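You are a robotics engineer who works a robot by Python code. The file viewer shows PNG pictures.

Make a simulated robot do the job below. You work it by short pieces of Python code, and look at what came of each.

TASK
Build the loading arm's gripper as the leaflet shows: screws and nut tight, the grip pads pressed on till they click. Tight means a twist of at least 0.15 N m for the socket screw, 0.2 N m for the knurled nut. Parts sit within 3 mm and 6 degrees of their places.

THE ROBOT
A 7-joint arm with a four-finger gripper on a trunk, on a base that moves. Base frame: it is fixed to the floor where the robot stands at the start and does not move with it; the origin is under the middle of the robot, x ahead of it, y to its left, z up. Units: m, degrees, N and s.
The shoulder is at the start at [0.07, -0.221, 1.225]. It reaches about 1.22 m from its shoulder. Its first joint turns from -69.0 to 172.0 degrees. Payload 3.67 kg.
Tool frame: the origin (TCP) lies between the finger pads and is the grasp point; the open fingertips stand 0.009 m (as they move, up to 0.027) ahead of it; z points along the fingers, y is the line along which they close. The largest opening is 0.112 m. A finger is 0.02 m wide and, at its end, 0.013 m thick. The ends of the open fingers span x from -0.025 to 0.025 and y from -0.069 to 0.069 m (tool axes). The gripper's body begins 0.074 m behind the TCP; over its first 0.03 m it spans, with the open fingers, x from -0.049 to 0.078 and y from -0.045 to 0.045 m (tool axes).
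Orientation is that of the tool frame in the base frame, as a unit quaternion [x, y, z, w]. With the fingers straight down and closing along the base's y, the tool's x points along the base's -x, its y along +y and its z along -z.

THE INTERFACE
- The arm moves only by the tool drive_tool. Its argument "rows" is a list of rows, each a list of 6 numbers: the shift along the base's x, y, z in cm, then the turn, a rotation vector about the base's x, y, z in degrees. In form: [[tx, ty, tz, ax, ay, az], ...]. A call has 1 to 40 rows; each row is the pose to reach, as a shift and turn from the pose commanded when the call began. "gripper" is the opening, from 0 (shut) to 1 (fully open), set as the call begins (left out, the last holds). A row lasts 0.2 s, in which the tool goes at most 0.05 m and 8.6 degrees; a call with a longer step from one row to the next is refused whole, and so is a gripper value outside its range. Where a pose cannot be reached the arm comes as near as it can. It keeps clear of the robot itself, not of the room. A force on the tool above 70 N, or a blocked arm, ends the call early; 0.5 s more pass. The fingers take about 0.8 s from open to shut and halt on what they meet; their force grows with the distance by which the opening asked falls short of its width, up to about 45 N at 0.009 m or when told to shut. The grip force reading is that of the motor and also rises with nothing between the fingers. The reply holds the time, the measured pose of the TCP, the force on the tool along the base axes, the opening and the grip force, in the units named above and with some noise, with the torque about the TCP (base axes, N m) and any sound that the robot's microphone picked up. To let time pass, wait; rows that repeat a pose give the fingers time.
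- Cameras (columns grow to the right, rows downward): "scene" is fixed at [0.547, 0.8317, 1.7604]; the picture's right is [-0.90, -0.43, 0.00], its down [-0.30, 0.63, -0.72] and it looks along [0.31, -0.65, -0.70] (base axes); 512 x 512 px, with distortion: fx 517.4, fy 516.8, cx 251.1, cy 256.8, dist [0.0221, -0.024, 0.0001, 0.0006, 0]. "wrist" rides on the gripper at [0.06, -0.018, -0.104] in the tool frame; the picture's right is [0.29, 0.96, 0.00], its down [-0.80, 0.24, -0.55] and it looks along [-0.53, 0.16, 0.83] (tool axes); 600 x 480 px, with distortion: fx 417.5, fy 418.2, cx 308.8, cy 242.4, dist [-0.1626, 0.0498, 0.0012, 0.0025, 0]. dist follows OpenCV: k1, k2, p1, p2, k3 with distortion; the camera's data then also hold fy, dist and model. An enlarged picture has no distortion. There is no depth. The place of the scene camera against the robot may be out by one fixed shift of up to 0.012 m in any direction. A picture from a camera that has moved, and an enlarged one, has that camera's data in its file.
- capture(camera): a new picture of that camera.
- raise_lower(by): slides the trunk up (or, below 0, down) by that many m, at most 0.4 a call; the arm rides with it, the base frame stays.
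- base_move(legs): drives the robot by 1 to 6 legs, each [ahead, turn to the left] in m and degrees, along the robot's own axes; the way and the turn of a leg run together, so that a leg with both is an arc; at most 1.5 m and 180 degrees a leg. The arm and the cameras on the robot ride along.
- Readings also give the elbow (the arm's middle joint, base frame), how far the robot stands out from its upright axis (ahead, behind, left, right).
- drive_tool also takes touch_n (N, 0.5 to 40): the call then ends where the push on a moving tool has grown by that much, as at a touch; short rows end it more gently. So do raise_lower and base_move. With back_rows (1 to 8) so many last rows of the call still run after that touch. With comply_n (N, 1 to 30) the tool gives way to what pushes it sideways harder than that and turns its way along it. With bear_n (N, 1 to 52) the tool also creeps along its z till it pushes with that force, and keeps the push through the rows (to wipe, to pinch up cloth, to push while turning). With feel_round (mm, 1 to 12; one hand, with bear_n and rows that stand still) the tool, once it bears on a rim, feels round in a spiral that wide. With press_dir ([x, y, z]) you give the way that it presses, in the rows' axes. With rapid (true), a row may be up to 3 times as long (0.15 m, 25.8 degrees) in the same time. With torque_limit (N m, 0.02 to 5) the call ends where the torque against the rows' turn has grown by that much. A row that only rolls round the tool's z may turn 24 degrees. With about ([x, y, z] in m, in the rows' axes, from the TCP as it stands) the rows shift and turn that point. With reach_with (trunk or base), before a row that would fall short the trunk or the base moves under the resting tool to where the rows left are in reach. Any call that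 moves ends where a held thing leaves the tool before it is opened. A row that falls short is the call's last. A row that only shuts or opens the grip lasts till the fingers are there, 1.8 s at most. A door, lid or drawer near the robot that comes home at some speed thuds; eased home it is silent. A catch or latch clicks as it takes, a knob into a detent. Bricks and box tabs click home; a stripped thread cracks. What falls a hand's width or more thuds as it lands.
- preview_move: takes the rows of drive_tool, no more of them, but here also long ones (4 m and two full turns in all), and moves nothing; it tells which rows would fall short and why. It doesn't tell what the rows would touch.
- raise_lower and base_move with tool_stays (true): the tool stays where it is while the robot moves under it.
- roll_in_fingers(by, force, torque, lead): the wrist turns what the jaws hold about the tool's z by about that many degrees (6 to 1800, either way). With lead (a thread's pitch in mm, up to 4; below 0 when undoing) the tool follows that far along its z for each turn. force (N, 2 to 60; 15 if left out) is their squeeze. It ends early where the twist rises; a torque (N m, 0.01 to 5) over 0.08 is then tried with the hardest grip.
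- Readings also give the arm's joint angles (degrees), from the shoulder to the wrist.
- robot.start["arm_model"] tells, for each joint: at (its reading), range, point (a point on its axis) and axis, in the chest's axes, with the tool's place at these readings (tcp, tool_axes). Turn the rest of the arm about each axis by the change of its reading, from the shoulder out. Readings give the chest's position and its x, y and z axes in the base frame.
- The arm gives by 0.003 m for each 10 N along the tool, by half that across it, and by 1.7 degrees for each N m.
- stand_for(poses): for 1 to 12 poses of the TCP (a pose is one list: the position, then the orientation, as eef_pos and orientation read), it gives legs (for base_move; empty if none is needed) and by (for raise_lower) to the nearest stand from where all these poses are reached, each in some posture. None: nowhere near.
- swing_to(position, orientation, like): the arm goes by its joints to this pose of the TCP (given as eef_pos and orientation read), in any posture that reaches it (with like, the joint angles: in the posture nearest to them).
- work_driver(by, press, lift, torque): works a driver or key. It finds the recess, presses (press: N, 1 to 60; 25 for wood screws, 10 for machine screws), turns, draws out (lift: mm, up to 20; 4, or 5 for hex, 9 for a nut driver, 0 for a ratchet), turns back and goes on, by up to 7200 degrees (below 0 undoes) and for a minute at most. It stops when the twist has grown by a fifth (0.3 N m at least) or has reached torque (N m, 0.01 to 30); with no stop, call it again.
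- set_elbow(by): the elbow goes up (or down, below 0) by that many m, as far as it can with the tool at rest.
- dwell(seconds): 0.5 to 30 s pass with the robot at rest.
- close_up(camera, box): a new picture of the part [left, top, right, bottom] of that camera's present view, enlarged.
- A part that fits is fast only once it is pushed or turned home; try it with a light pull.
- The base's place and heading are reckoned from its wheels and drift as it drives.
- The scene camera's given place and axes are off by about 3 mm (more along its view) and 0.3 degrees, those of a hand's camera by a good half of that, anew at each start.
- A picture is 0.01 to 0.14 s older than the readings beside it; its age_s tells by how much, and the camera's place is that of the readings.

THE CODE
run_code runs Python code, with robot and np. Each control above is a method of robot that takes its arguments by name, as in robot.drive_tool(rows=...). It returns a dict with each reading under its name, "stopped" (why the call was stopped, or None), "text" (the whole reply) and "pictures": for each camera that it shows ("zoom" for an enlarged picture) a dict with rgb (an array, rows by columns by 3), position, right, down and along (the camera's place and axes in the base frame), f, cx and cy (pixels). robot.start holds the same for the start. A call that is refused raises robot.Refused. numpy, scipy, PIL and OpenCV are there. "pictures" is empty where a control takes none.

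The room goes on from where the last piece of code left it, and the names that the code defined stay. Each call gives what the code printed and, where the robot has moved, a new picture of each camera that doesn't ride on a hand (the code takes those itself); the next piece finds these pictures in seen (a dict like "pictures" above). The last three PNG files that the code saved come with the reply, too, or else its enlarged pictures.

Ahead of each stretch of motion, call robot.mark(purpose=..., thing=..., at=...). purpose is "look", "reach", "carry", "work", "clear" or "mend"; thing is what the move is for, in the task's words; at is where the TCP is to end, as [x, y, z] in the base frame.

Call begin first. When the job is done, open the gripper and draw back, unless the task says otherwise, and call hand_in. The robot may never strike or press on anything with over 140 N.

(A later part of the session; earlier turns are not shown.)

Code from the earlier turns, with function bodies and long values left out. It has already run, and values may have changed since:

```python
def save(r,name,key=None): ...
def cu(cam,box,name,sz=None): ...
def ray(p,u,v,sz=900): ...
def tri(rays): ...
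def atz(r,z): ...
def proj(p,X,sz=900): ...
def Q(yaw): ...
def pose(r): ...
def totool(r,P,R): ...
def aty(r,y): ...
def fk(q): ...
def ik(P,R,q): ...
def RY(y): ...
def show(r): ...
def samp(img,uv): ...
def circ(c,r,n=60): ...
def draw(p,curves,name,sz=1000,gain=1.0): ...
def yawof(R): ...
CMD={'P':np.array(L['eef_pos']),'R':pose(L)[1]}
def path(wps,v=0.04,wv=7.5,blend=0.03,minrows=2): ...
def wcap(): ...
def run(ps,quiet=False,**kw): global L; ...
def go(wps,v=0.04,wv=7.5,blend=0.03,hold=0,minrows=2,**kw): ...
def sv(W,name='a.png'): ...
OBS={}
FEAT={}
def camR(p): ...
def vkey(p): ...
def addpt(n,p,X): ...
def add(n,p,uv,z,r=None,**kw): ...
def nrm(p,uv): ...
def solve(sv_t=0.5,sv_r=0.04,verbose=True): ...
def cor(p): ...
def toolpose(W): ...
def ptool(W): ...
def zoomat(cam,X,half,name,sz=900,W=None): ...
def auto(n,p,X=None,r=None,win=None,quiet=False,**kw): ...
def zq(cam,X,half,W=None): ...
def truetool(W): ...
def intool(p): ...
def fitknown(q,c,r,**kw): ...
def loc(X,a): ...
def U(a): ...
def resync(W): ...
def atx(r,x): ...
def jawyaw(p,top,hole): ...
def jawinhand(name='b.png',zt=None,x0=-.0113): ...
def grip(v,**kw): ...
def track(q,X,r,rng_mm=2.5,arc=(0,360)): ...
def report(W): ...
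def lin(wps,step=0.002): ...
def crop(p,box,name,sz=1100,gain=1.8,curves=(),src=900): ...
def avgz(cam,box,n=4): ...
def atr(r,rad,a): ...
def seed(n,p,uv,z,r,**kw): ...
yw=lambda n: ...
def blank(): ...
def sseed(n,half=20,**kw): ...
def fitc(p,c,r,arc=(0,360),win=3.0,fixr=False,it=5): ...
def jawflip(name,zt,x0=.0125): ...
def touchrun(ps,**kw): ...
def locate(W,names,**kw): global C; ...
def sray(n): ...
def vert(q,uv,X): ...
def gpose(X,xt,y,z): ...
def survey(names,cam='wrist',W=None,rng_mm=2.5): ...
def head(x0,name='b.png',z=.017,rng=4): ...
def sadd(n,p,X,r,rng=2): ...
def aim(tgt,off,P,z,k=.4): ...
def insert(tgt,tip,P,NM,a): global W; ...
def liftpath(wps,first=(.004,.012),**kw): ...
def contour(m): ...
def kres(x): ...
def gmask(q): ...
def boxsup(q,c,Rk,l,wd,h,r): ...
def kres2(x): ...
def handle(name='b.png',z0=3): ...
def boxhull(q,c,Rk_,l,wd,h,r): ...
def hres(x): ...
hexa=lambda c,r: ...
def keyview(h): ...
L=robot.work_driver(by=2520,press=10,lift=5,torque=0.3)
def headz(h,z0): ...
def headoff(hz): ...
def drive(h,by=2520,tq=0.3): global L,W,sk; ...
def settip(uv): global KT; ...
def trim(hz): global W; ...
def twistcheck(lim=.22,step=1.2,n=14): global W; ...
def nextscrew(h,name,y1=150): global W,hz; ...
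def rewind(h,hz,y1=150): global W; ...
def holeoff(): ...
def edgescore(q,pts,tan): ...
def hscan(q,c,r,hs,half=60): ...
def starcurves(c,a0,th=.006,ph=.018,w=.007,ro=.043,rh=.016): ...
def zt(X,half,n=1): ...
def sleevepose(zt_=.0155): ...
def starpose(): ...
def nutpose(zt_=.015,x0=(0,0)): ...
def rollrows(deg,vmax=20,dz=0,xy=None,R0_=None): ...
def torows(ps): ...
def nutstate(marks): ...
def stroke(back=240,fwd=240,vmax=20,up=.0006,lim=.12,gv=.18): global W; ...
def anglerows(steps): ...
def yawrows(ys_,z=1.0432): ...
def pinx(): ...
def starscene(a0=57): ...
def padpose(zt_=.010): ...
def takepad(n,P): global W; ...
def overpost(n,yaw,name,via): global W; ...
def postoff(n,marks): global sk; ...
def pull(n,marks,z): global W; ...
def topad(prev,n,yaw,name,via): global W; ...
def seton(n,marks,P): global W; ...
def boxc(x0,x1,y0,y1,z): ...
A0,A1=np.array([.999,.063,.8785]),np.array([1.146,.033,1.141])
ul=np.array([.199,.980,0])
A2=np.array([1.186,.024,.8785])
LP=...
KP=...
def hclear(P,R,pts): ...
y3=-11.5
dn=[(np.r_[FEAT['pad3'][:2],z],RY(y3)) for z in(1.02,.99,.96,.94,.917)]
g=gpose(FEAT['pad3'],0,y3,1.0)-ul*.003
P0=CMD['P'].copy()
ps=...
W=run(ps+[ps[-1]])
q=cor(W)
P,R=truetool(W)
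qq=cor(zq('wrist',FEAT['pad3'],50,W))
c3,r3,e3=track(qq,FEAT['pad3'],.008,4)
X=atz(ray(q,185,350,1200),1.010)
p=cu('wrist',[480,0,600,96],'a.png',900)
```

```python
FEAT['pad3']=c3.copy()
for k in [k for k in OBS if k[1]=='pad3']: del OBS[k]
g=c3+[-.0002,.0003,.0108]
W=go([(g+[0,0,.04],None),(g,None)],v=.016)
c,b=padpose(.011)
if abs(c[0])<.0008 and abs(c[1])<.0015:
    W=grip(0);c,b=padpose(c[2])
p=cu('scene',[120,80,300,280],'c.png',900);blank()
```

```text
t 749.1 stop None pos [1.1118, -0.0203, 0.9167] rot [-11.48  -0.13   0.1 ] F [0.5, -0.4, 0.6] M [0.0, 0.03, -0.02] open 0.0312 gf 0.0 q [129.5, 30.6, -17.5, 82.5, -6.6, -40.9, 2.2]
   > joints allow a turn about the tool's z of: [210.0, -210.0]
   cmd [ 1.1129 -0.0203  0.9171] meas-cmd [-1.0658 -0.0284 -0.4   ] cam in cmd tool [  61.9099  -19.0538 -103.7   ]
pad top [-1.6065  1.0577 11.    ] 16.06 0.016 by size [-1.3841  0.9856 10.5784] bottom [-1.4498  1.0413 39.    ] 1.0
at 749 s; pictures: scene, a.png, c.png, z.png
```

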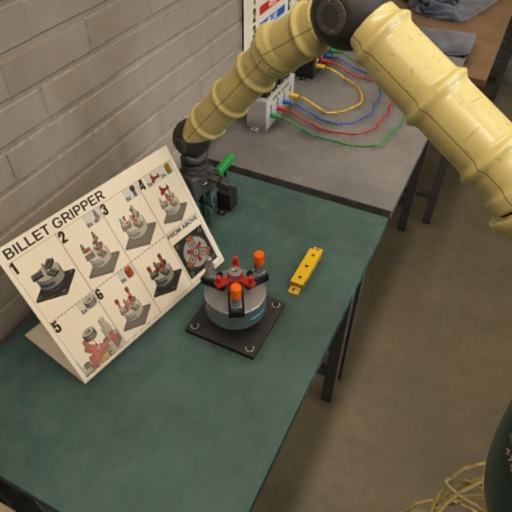

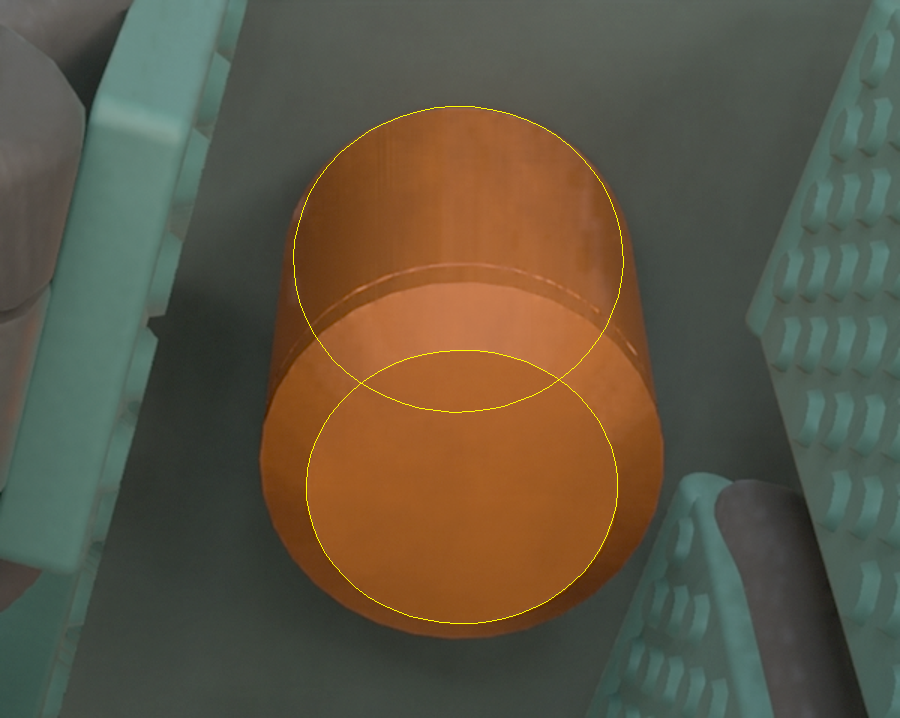

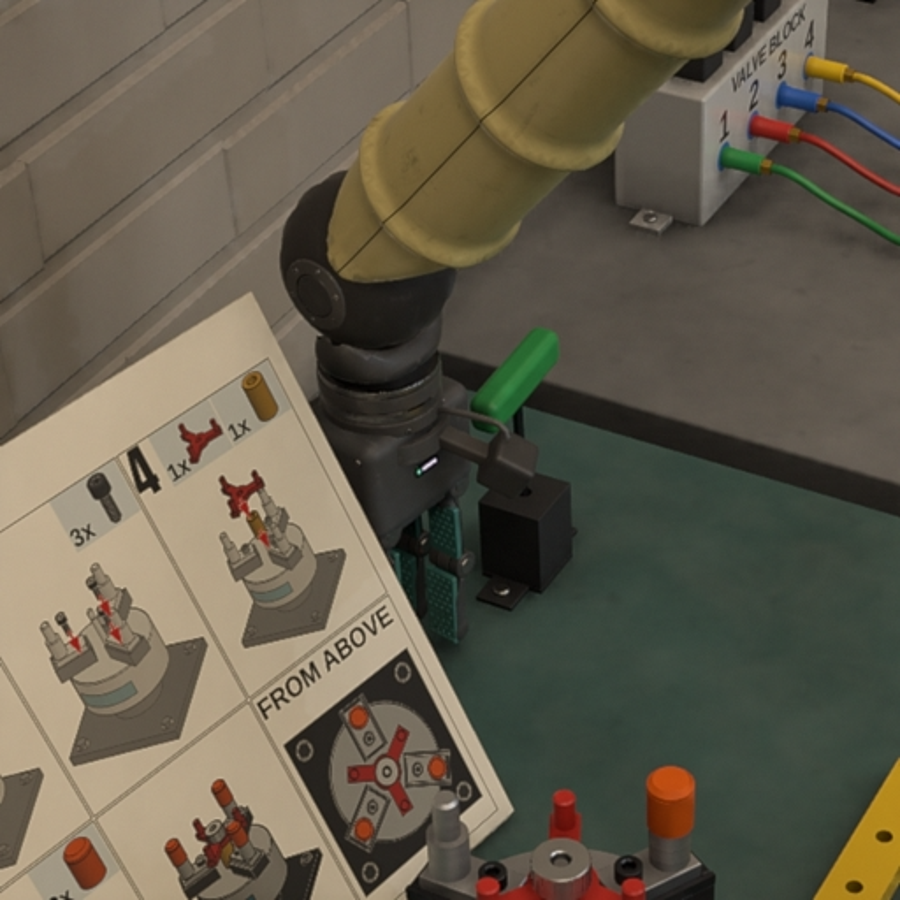

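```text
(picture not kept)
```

```python
W=run([(CMD['P']+CMD['R']@np.array([c[0]*.85,c[1]*.6,0]),CMD['R'])],quiet=True)
c,b=padpose(.0106)
assert abs(c[0])<.0011 and abs(c[1])<.0018
W=grip(0);c,b=padpose(c[2])
assert abs(c[0])<.0009 and L['opening']<.0182
PBt=np.array([-.0002,.0001,c[2]+.0276])
g=FEAT['P0']+[0,0,.007]-RY(y3)@PBt
robot.mark(purpose='carry',thing='third grip pad',at=[g[0],g[1],1.054])
P0=CMD['P'].copy()
ps=liftpath([(P0+[0,0,.06],None),([1.0,-.003,1.07],None),([.95,.09,1.105],None),(g+[0,0,.022],None),(g,None)],v=.034,blend=.03)
cl=[(round(hclear(P_,R_,LP)),round(hclear(P_,R_,KP))) for P_,R_ in ps];print(cl);assert np.min(cl)>=12
W=run(ps+[ps[-1]]);sv(W,'b.png')
M3=['SPa','SPc','NB','H0']
P,R,d=postoff('P0',M3)
c,b=padpose(c[2])
```

```text
pad top [ 0.9184  0.6874 10.6   ] 15.92 0.016 by size [ 0.6318  0.7824 11.1647] bottom [ 0.9211  0.715  38.6   ] 1.0
t 750.2 stop None pos [1.1144, -0.0214, 0.9167] rot [-11.48  -0.02   0.23] F [-0.3, 0.3, -0.6] M [0.0, -0.01, 0.04] open 0.0173 gf 45.0 q [129.3, 30.6, -17.3, 82.1, -6.5, -41.2, 2.1]
   > mean force: [-0.31, 0.29, 0.01]
   > joints allow a turn about the tool's z of: [210.0, -210.0]
   cmd [ 1.1141 -0.0199  0.9171] meas-cmd [ 0.2634 -1.4734 -0.4   ] cam in cmd tool [  59.2232  -19.5735 -102.5   ]
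pad top [-0.6602  0.2925 11.1647] 16.24 0.046 by size [0.2363 0.0089 9.4361] bottom [-0.568   0.1998 39.1647] 1.0
[(13, 18), (13, 18), (13, 18), (13, 26), (14, 25), (18, 28), (25, 35), (34, 54), (55, 82), (76, 112), (97, 143), (117, 173), (127, 201), (134, 228), (140, 255), (141, 277), (134, 275)]
t 754.4 stop None pos [0.9479, 0.2085, 1.0822] rot [-11.48  -0.13   0.1 ] F [0.4, 1.5, -0.8] M [0.01, -0.01, 0.02] open 0.0173 gf 44.5 q [152.1, 8.4, -14.4, 112.7, -0.7, -38.2, 15.7]
   > joints allow a turn about the tool's z of: [120.0, -240.0]
   cmd [0.9471 0.2095 1.0837] meas-cmd [ 0.7524 -1.0084 -1.5105] cam in cmd tool [  58.7986  -18.7065 -102.9895]
   SPa [ 0.94 -0.45] d 9.96 e 0.008 
   SPc [0.51 0.51] d 10.0 e 0.013 
NB out of view
   H0 [ 0.97 -0.21] d 13.02 e 0.016 
scene [ 9.4491 -3.0182 -7.6757 -0.2827 -0.0468  0.0496] mount(tool) [-0.3377 -0.7945 -1.1491] [ 0.0668 -0.0262 -0.0063] pads [ 0.1679  0.0355  0.0255 -0.0849] rms 0.0243739450293547 0.13645991370597288
true tool [ 947.57  208.31 1082.64] [-11.54   0.06   0.12] -cmd [ 0.42 -1.2  -1.07]
post - pad mouth [-0.3713  1.1282 -5.9394]
pad top [ 0.2157 -0.0267  9.4361] 15.98 0.059 by size [ 0.1576 -0.0084  9.548 ] bottom [-0.0006 -0.0416 37.4361] 1.0
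at 754 s; pictures: scene, b.png, c.png, a.png
```

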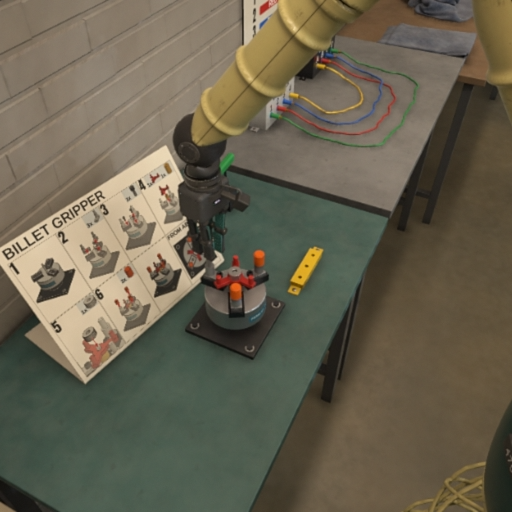

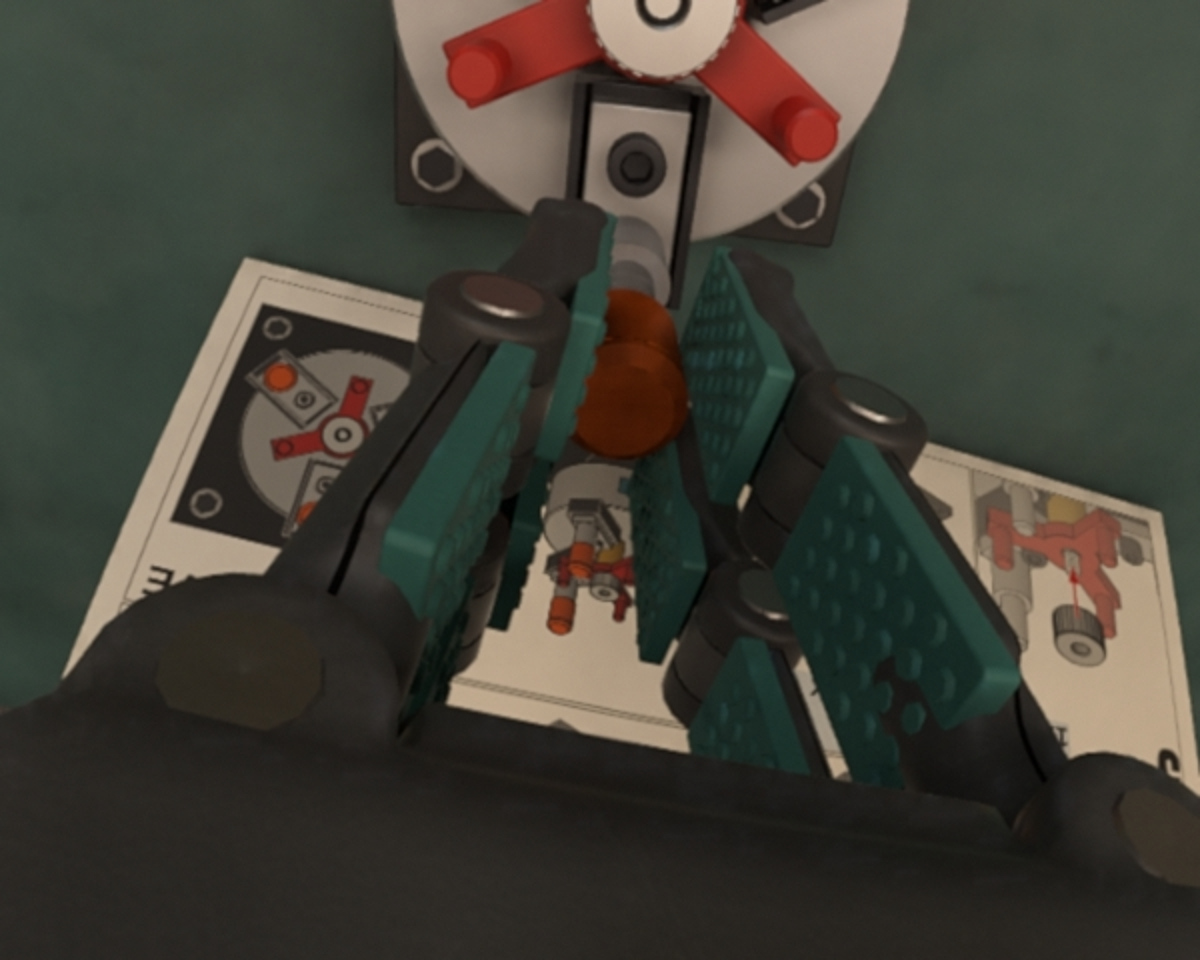

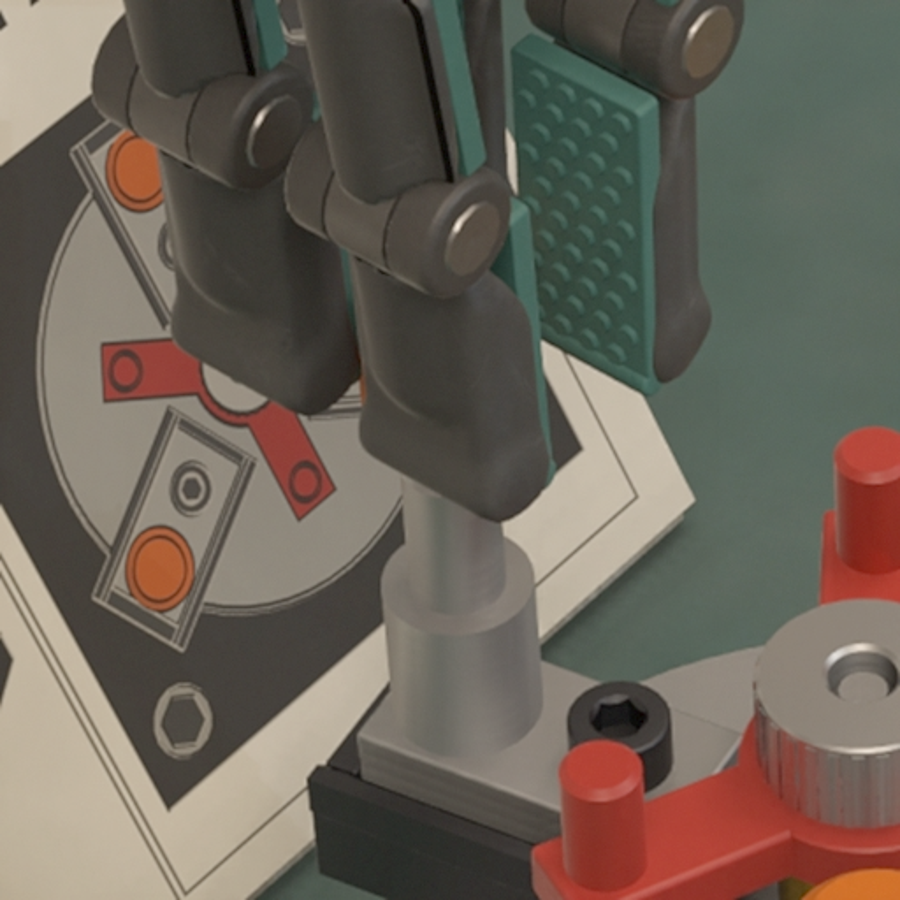

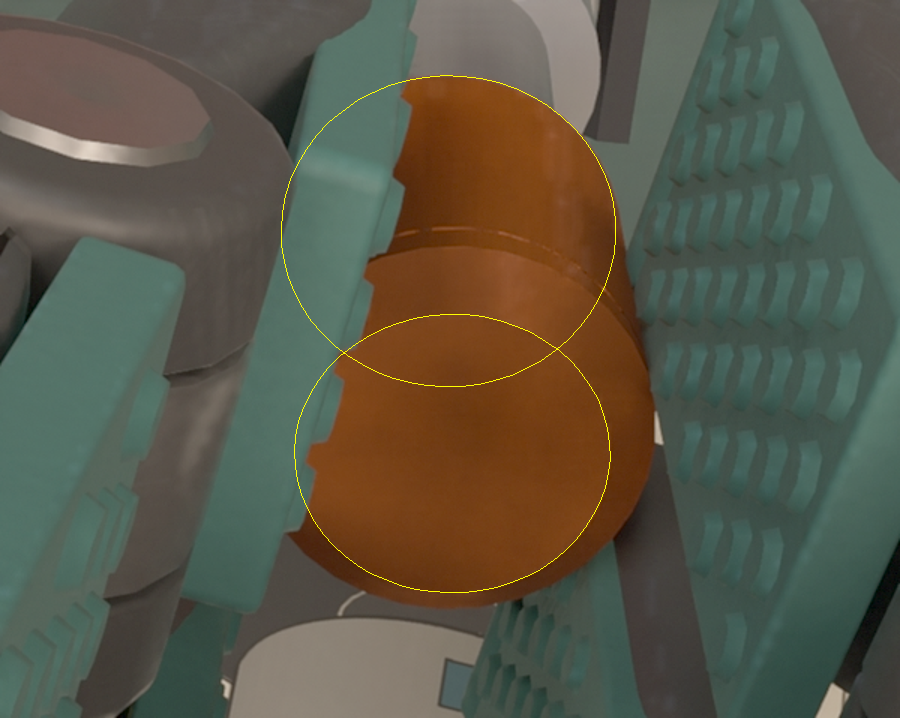

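```python
PBt=np.array([0,0,.0371]);M3=['SPa','SPc','H0']
P,R,d=seton('P0',M3,P)
if d[2]>.019:
    robot.mark(purpose='work',thing='third grip pad',at=list(CMD['P']-[0,0,.001]))
    PZ=np.r_[CMD['P'][:2]+np.clip(np.array(L['force'][:2])*.0001,-.0005,.0005),1.0165+PBt[2]]
    W=run(lin([(PZ-[0,0,.001],None),(PZ-[0,0,.007],None)],.0012),touch_n=26);heard='heard' in L['text']
    P,R,d=postoff('P0',M3)
    if heard: P,R,d=pull('P0',M3,CMD['P'][2]+L['force'][2]/2600+.0017)
c,b=padpose(.0095);blank()
```

```text
t 755.4 stop None pos [0.9478, 0.2102, 1.0785] rot [-11.48  -0.13   0.1 ] F [-0.4, 0.6, -0.2] M [0.0, -0.04, -0.01] open 0.0173 gf 44.7 q [151.7, 8.4, -14.2, 112.7, -0.6, -37.8, 15.8]
   > joints allow a turn about the tool's z of: [120.0, -240.0]
   cmd [0.9472 0.2101 1.0788] meas-cmd [ 0.6151  0.0869 -0.2686] cam in cmd tool [  59.3406  -19.74   -104.4314]
   SPa [-0.77 -0.95] d 10.03 e 0.013 
   SPc [-0.79 -1.14] d 10.03 e 0.013 
   H0 [-0.72 -1.06] d 13.08 e 0.021 
scene [ 9.466  -3.0161 -7.6973 -0.2818 -0.0449  0.0525] mount(tool) [-0.3384 -0.7869 -1.1431] [ 0.0663 -0.0279 -0.0031] pads [ 0.1657  0.0355  0.0193 -0.0845] rms 0.024279234017047433 0.13698407851628613
true tool [ 948.1   209.37 1078.85] [-11.54   0.07   0.08] -cmd [ 0.92 -0.74  0.08]
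post - pad mouth [-0.6944  0.1336 -2.0816]
t 758.3 stop None pos [0.9474, 0.2106, 1.0536] rot [-11.59   0.19   0.37] F [0.9, 1.4, 5.2] M [0.11, 0.09, 0.01] open 0.0173 gf 44.5 q [149.6, 9.1, -13.9, 113.1, -0.5, -35.4, 15.6]
   > joints allow a turn about the tool's z of: [130.0, -240.0]
   > heard: snap
   cmd [0.9468 0.21   1.0536] meas-cmd [0.5876 0.5964 0.    ] cam in cmd tool [  58.7599  -20.2244 -104.9   ]
   SPa [ 0.05 -1.16] d 10.04 e 0.016 
   SPc [ 0.1  -1.26] d 10.01 e 0.011 
   H0 [ 0.13 -1.21] d 13.07 e 0.025 
scene [ 9.4738 -2.9999 -7.6798 -0.2815 -0.0436  0.0547] mount(tool) [-0.3321 -0.7818 -1.1484] [ 0.0662 -0.0296 -0.    ] pads [ 0.169   0.0372  0.0204 -0.085 ] rms 0.02420117211740124 0.13778418899780903
true tool [ 947.39  209.37 1054.29] [-11.47   0.08   0.35] -cmd [ 0.58 -0.64  0.69]
post - pad mouth [ 0.0275 -0.0543 22.4858]
t 759.8 stop None pos [0.9474, 0.2106, 1.0536] rot [-11.59   0.08   0.35] F [0.5, -2.7, 21.0] M [0.09, 0.17, 0.01] open 0.0173 gf 44.0 q [149.5, 9.1, -13.9, 113.0, -0.5, -35.4, 15.6]
   > joints allow a turn about the tool's z of: [130.0, -240.0]
   cmd [0.9469 0.2101 1.0466] meas-cmd [0.4976 0.4564 7.    ] cam in cmd tool [  58.9581  -20.2035 -111.9   ]
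   SPa [ 0.06 -1.09] d 10.05 e 0.017 
   SPc [ 0.08 -1.19] d 10.02 e 0.011 
   H0 [ 0.12 -1.15] d 13.07 e 0.024 
scene [ 9.4822 -2.9829 -7.6626 -0.2811 -0.0422  0.0568] mount(tool) [-0.3264 -0.777  -1.1533] [ 0.0661 -0.0312  0.0028] pads [ 0.172   0.0386  0.021  -0.0855] rms 0.024110254436865187 0.13856380279804187
true tool [ 947.38  209.38 1054.29] [-11.47   0.04   0.28] -cmd [ 0.48 -0.76  7.69]
post - pad mouth [ 0.0095 -0.0474 22.4838]
pad top [ 0.1378 -0.0336  9.5   ] 15.97 0.052 by size [ 0.0367 -0.0018  9.6947] bottom [ 0.0624  0.092  37.5   ] 1.0
at 760 s; pictures: scene, c.png, a.png, z.png
```

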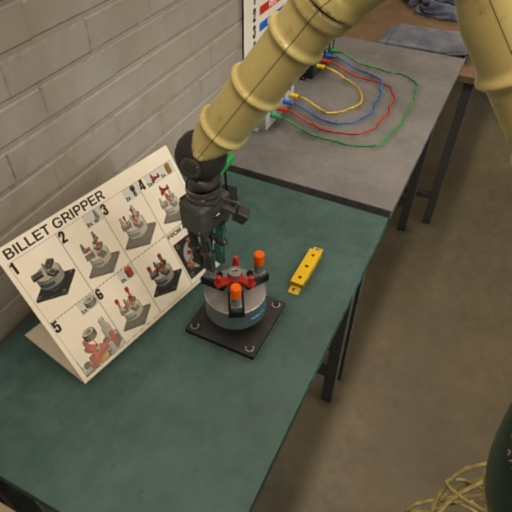

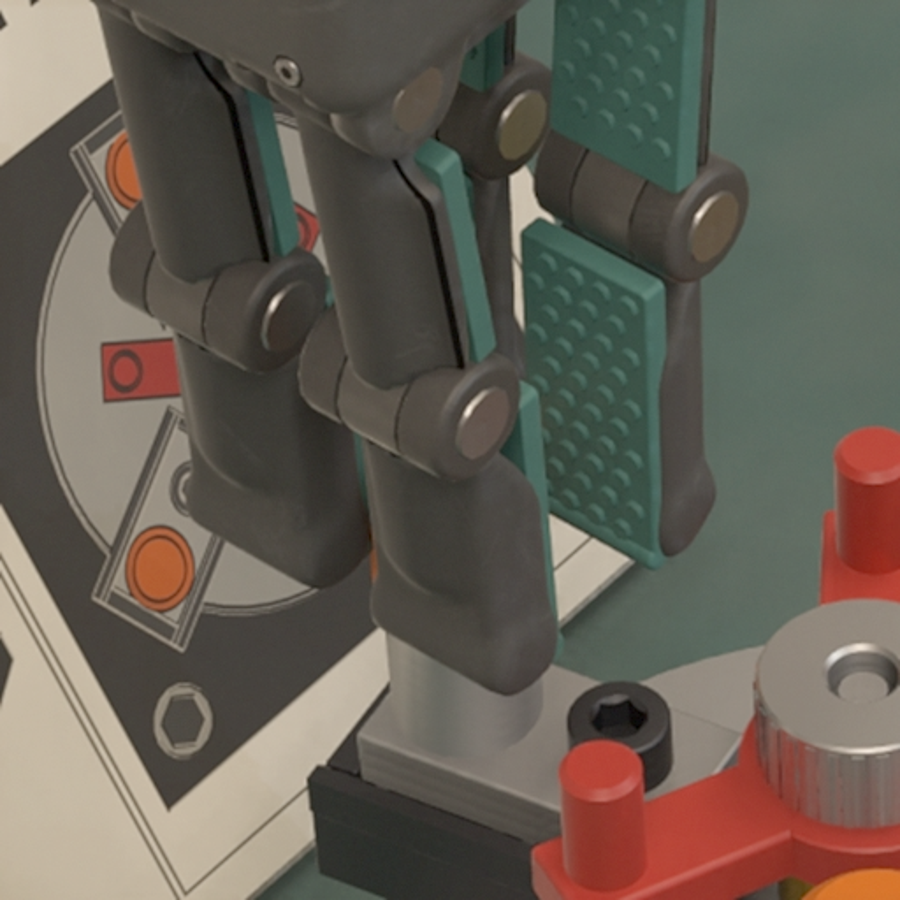

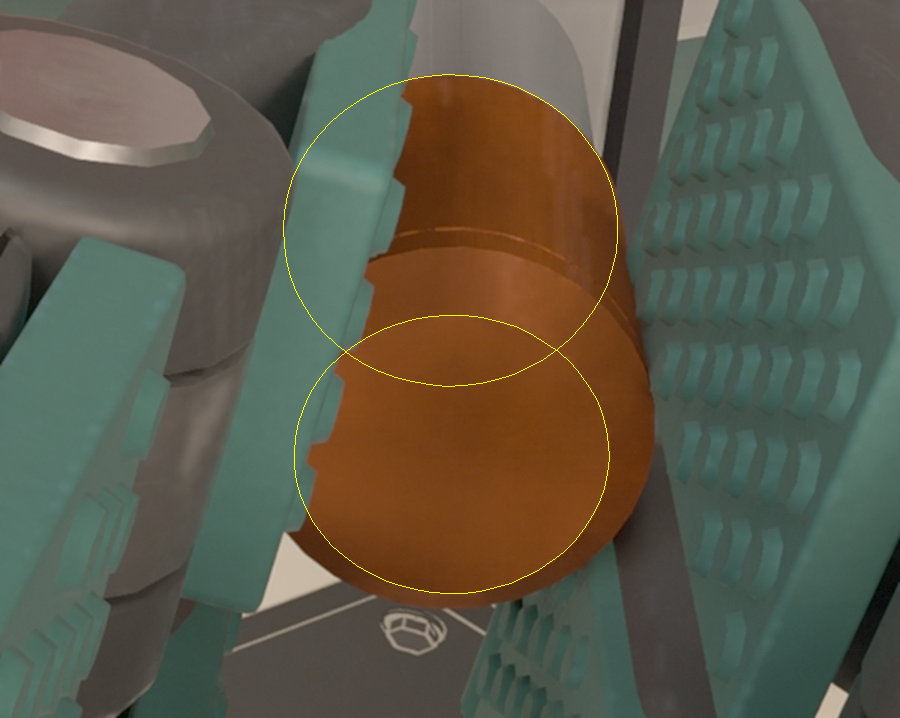

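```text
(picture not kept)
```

```python
P,R,d=pull('P0',M3,1.0555);blank()
```

```text
t 760.9 stop None pos [0.9474, 0.2106, 1.0536] rot [-11.59   0.19   0.37] F [-1.7, 1.1, -2.4] M [0.12, 0.04, -0.04] open 0.0173 gf 44.6 q [149.7, 9.1, -14.0, 113.1, -0.5, -35.4, 15.6]
   > mean force: [-0.79, 0.83, -2.16]
   > joints allow a turn about the tool's z of: [130.0, -240.0]
   cmd [0.9469 0.2101 1.0555] meas-cmd [ 0.4976  0.4564 -1.9   ] cam in cmd tool [  58.7621  -20.1636 -103.    ]
   SPa [ 0.11 -1.1 ] d 10.04 e 0.017 
   SPc [ 0.13 -1.17] d 10.01 e 0.012 
   H0 [ 0.15 -1.14] d 13.06 e 0.026 
scene [ 9.4894 -2.9645 -7.6432 -0.2807 -0.0408  0.0587] mount(tool) [-0.3205 -0.7725 -1.1589] [ 0.0659 -0.0326  0.0054] pads [ 0.1753  0.04    0.022  -0.086 ] rms 0.024018064926580197 0.13936313003037185
true tool [ 947.43  209.35 1054.29] [-11.46   0.09   0.27] -cmd [ 0.53 -0.79 -1.21]
post - pad mouth [ 0.0013 -0.0285 22.491 ]
at 761 s; pictures: scene, c.png, z.png
```

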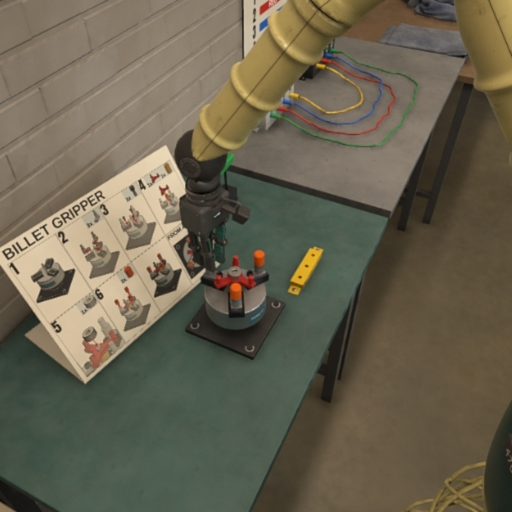

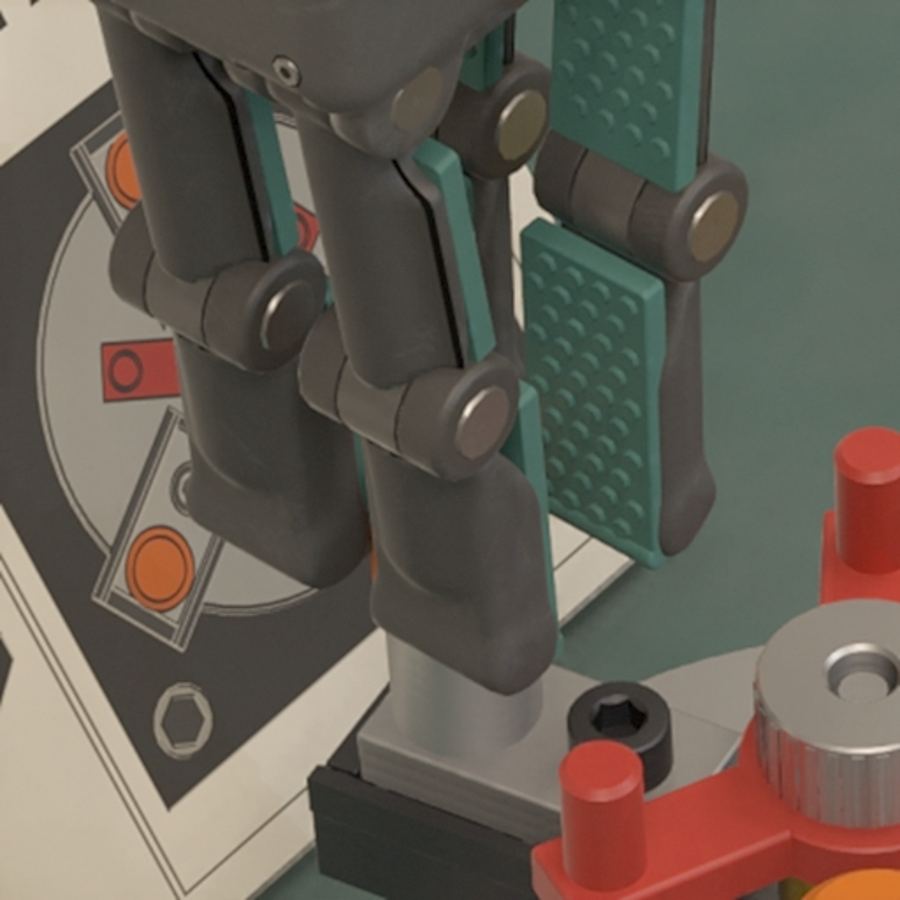

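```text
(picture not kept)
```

```python
g=np.array([.88,.205,1.20])
robot.mark(purpose='clear',thing='finished gripper',at=list(g))
W=grip(.3)
P0=CMD['P'].copy()
ps=liftpath([(P0+[0,0,.07],None),(g,None)],first=(.008,.024),v=.035,blend=.03)
W=run(ps,gripper=1.0);sv(W,'b.png')
P,R=locate(W,['SPa','SPb','SPc','NB','H0','H240','wNL','wNR','wFL','wFR'],rng_mm=4)
wb=[FEAT[n] for n in('wNL','wFL','wFR','wNR')]
ab=np.mean([(np.degrees(np.arctan2(*(wb[(i+1)%4]-wb[i])[1::-1]))+45)%90-45 for i in range(4)]);print('body angle',ab)
sp=np.array([FEAT[n] for n in('SPa','SPb','SPc')]);sc=sp.mean(0)
print('star centre off',(sc-FEAT['stud'])[:2]*1000,'pin z',sp[:,2]*1000,'angles off',[(np.degrees(np.arctan2(*(p_-sc)[1::-1]))-ab)%120-60 for p_ in sp])
for n,a in(('P0',0),('P120',120),('P240',240)):
    X=np.r_[FEAT[n][:2],1.0445];qw=cor(zq('wrist',X,50,W));c1,r1,e1=track(qw,X,.008,2);qs=cor(zq('scene',X,25));c2,r2,e2=track(qs,X,.008,2)
    Xt,er=tri([(q_['position'],(c_-q_['position'])/np.linalg.norm(c_-q_['position'])) for q_,c_ in((qw,c1),(qs,c2))]);dd=(Xt-FEAT['stud'])*1000
    print(n,'pad top',(Xt*1000).round(1),er,'radial',round(dd@U(a+ab),1),'sideways',round(dd@U(a+ab+90),1))
p=zoomat('wrist',FEAT['stud'],150,'a.png',W=W);draw(cor(p),[],'a.png',1100,1.3)
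sk=zoomat('scene',FEAT['stud']-[0,0,.01],44,'c.png',1000);draw(cor(sk),[],'c.png',1100,1.4)
```

```text
t 761.5 stop None pos [0.9491, 0.209, 1.0549] rot [-11.59  -0.22  -0.14] F [0.1, 0.6, 1.0] M [0.02, 0.02, -0.01] open 0.0334 gf 0.1 q [149.7, 8.7, -14.1, 113.2, -0.5, -35.3, 15.7]
   > mean force: [-0.7, 0.57, -0.85]
   > joints allow a turn about the tool's z of: [130.0, -240.0]
   cmd [0.9469 0.2101 1.0555] meas-cmd [ 2.1976 -1.1436 -0.6   ] cam in cmd tool [  59.7089  -18.5194 -104.    ]
t 763.6 stop None pos [0.8821, 0.202, 1.2013] rot [-11.59  -0.23  -0.02] F [0.3, 0.8, -0.4] M [0.0, 0.02, 0.01] open 0.1113 gf 0.0 q [166.5, 4.3, -16.0, 117.9, -0.6, -47.8, 15.6]
   > joints allow a turn about the tool's z of: [80.0, -240.0]
   cmd [0.88  0.205 1.2  ] meas-cmd [ 2.1 -3.   1.3] cam in cmd tool [  58.7086  -20.4144 -105.8   ]
   SPa [-0.41 -0.66] d 10.0 e 0.013 
   SPb [-0.31 -0.85] d 10.0 e 0.023 
   SPc [-0.37 -0.66] d 9.99 e 0.023 
   NB [-0.32 -0.76] d 9.92 e 0.012 
   H0 [-0.48 -0.58] d 13.06 e 0.039 
   H240 [-0.41 -0.69] d 13.05 e 0.025 
wNL out of view
wNR out of view
   wFL [-0.98 -0.65] d 17.94 e 1.0 REJECTED
   wFR [-0.67 -0.56] d 17.95 e 0.113 REJECTED
scene [ 9.5069 -2.9812 -7.6481 -0.2812 -0.0399  0.0593] mount(tool) [-0.3182 -0.7744 -1.1618] [ 0.0656 -0.0317  0.0066] pads [ 0.1771  0.0401  0.0221 -0.0862] rms 0.02429439689657515 0.13972263233966034
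true tool [ 881.09  203.02 1202.11] [-11.42  -0.09  -0.08] -cmd [ 1.09 -1.98  2.11]
body angle -0.8163134896044237
star centre off [-0.5618  0.1333] pin z [1029.3961 1029.4692 1029.5332] angles off [np.float64(-3.9872088482249666), np.float64(-3.965786994591383), np.float64(-3.941263495482829)]
P0 pad top [ 947.3  209.5 1044.8] [np.float64(0.03), np.float64(0.03)] radial 57.1 sideways -0.1
P120 pad top [ 862.9  259.7 1044.6] [np.float64(0.01), np.float64(0.01)] radial 56.3 sideways -0.2
P240 pad top [ 861.   161.  1044.6] [np.float64(0.07), np.float64(0.07)] radial 57.4 sideways 0.2
at 764 s; pictures: scene, b.png, a.png, c.png
```

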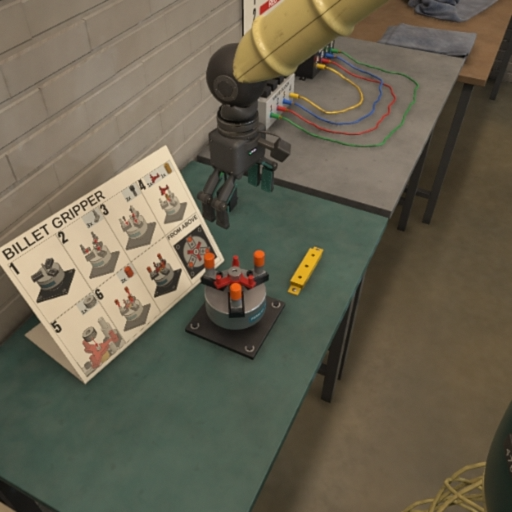

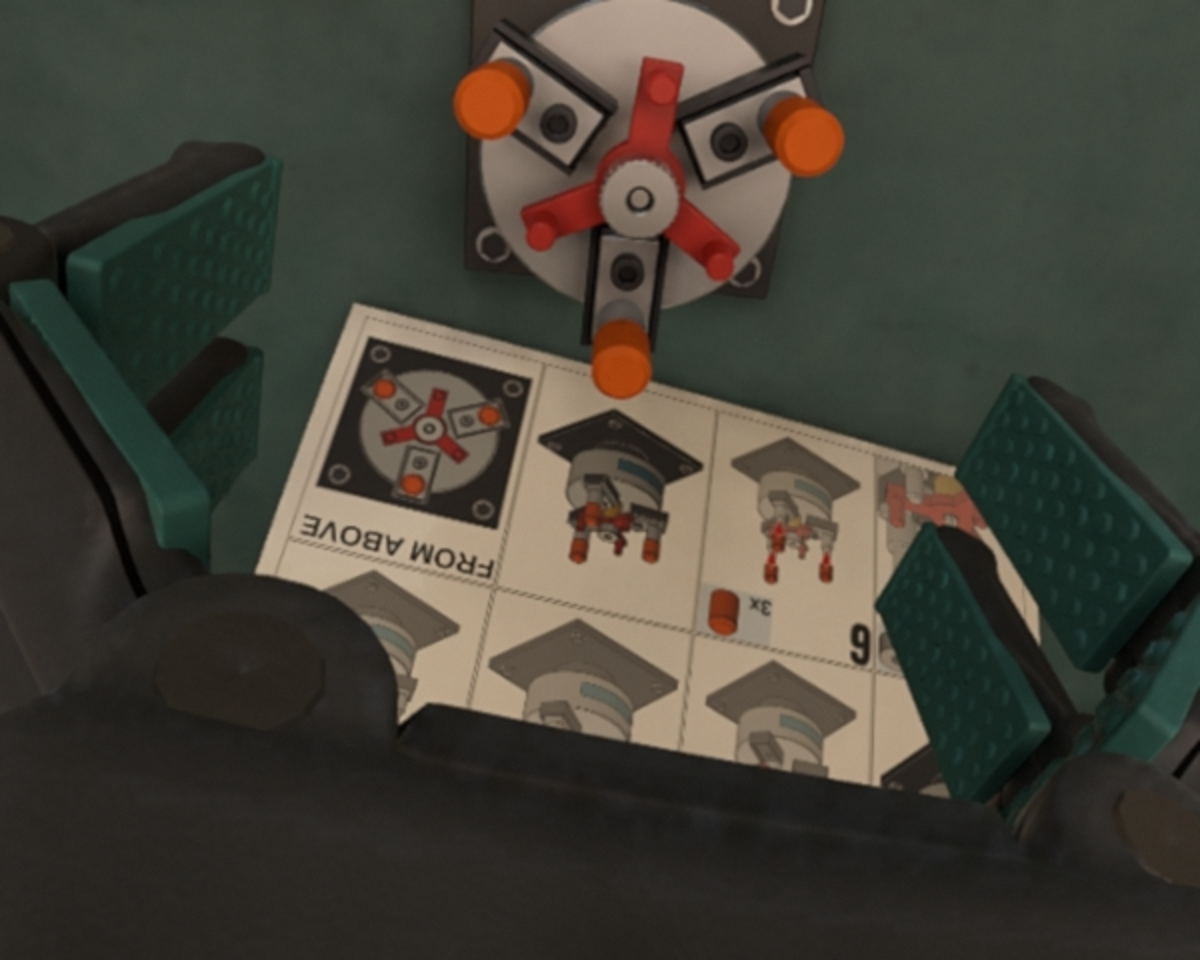

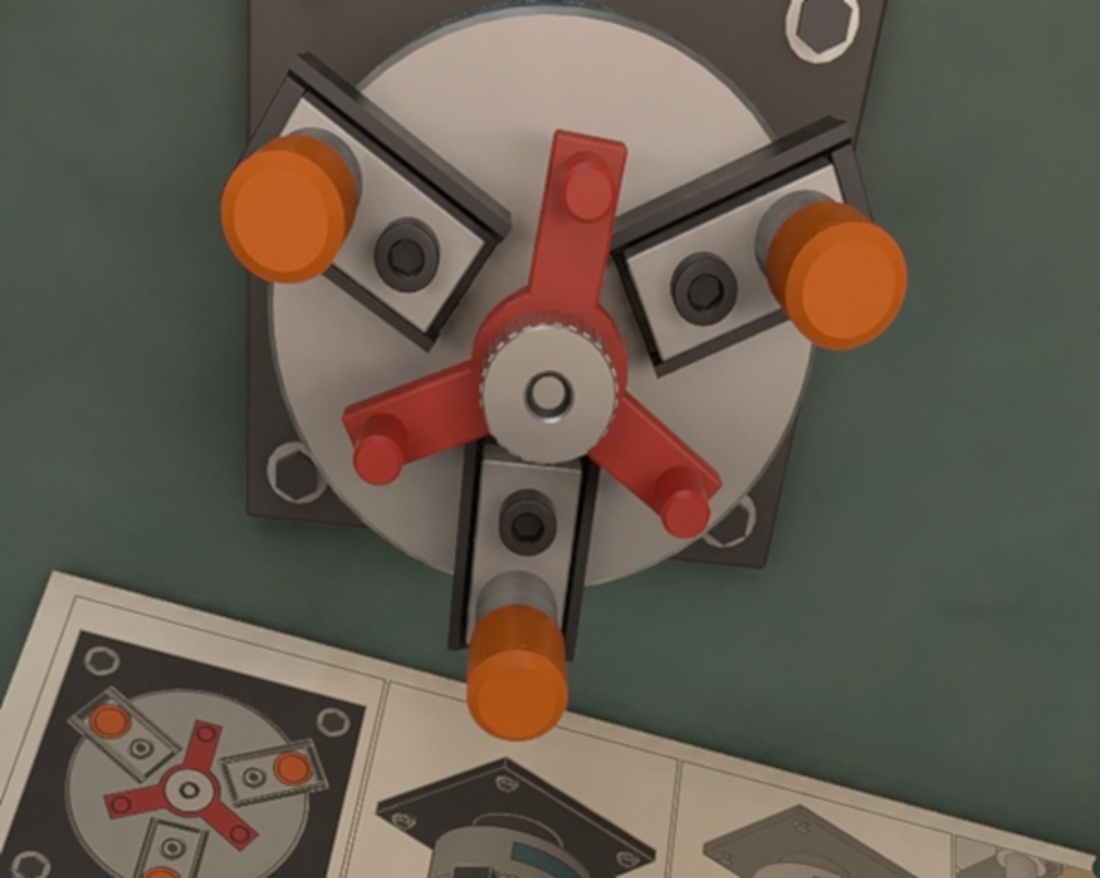

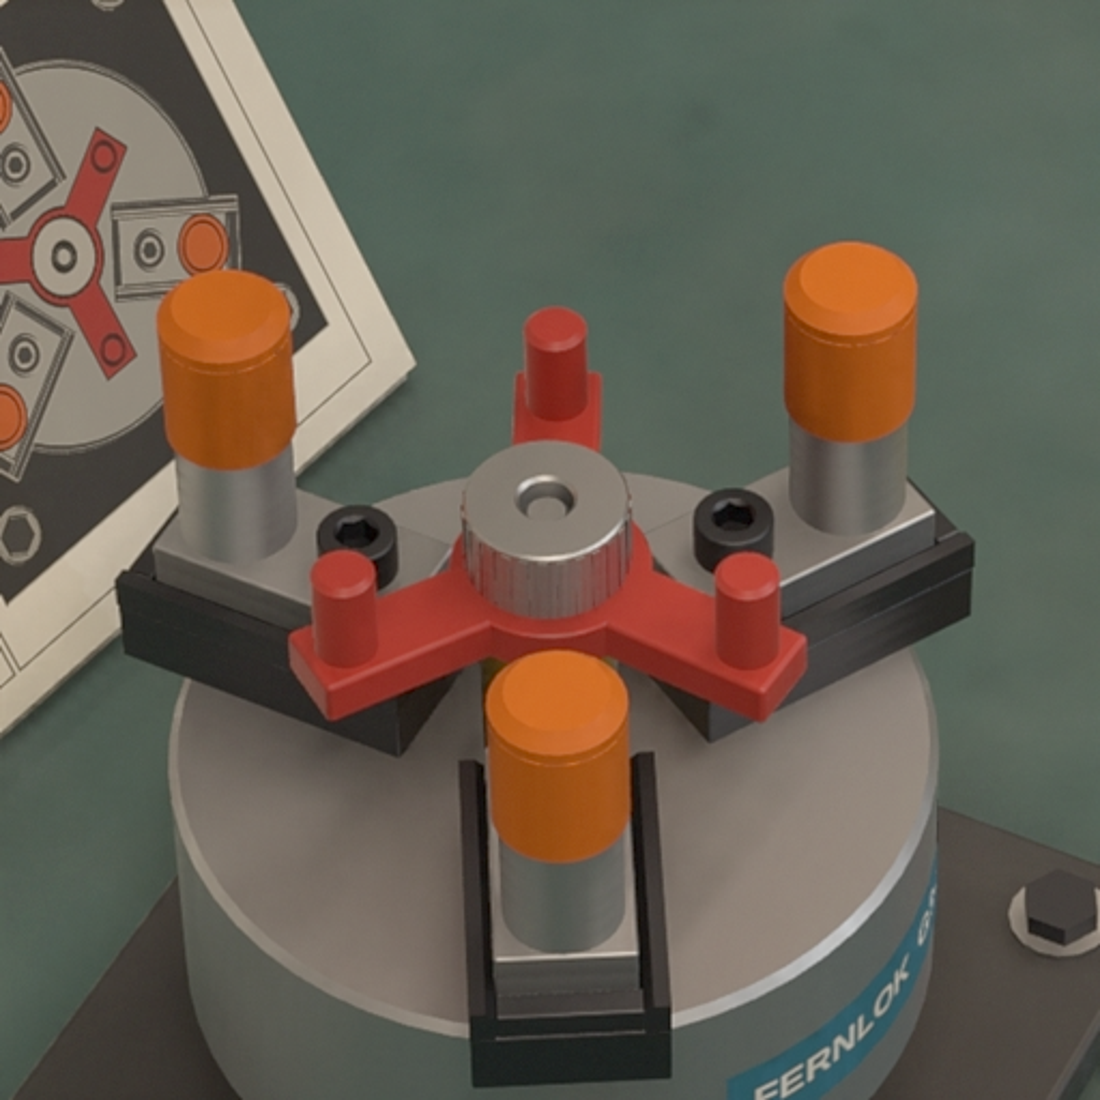

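Request:
hand_in()

```text
Handed in.
```

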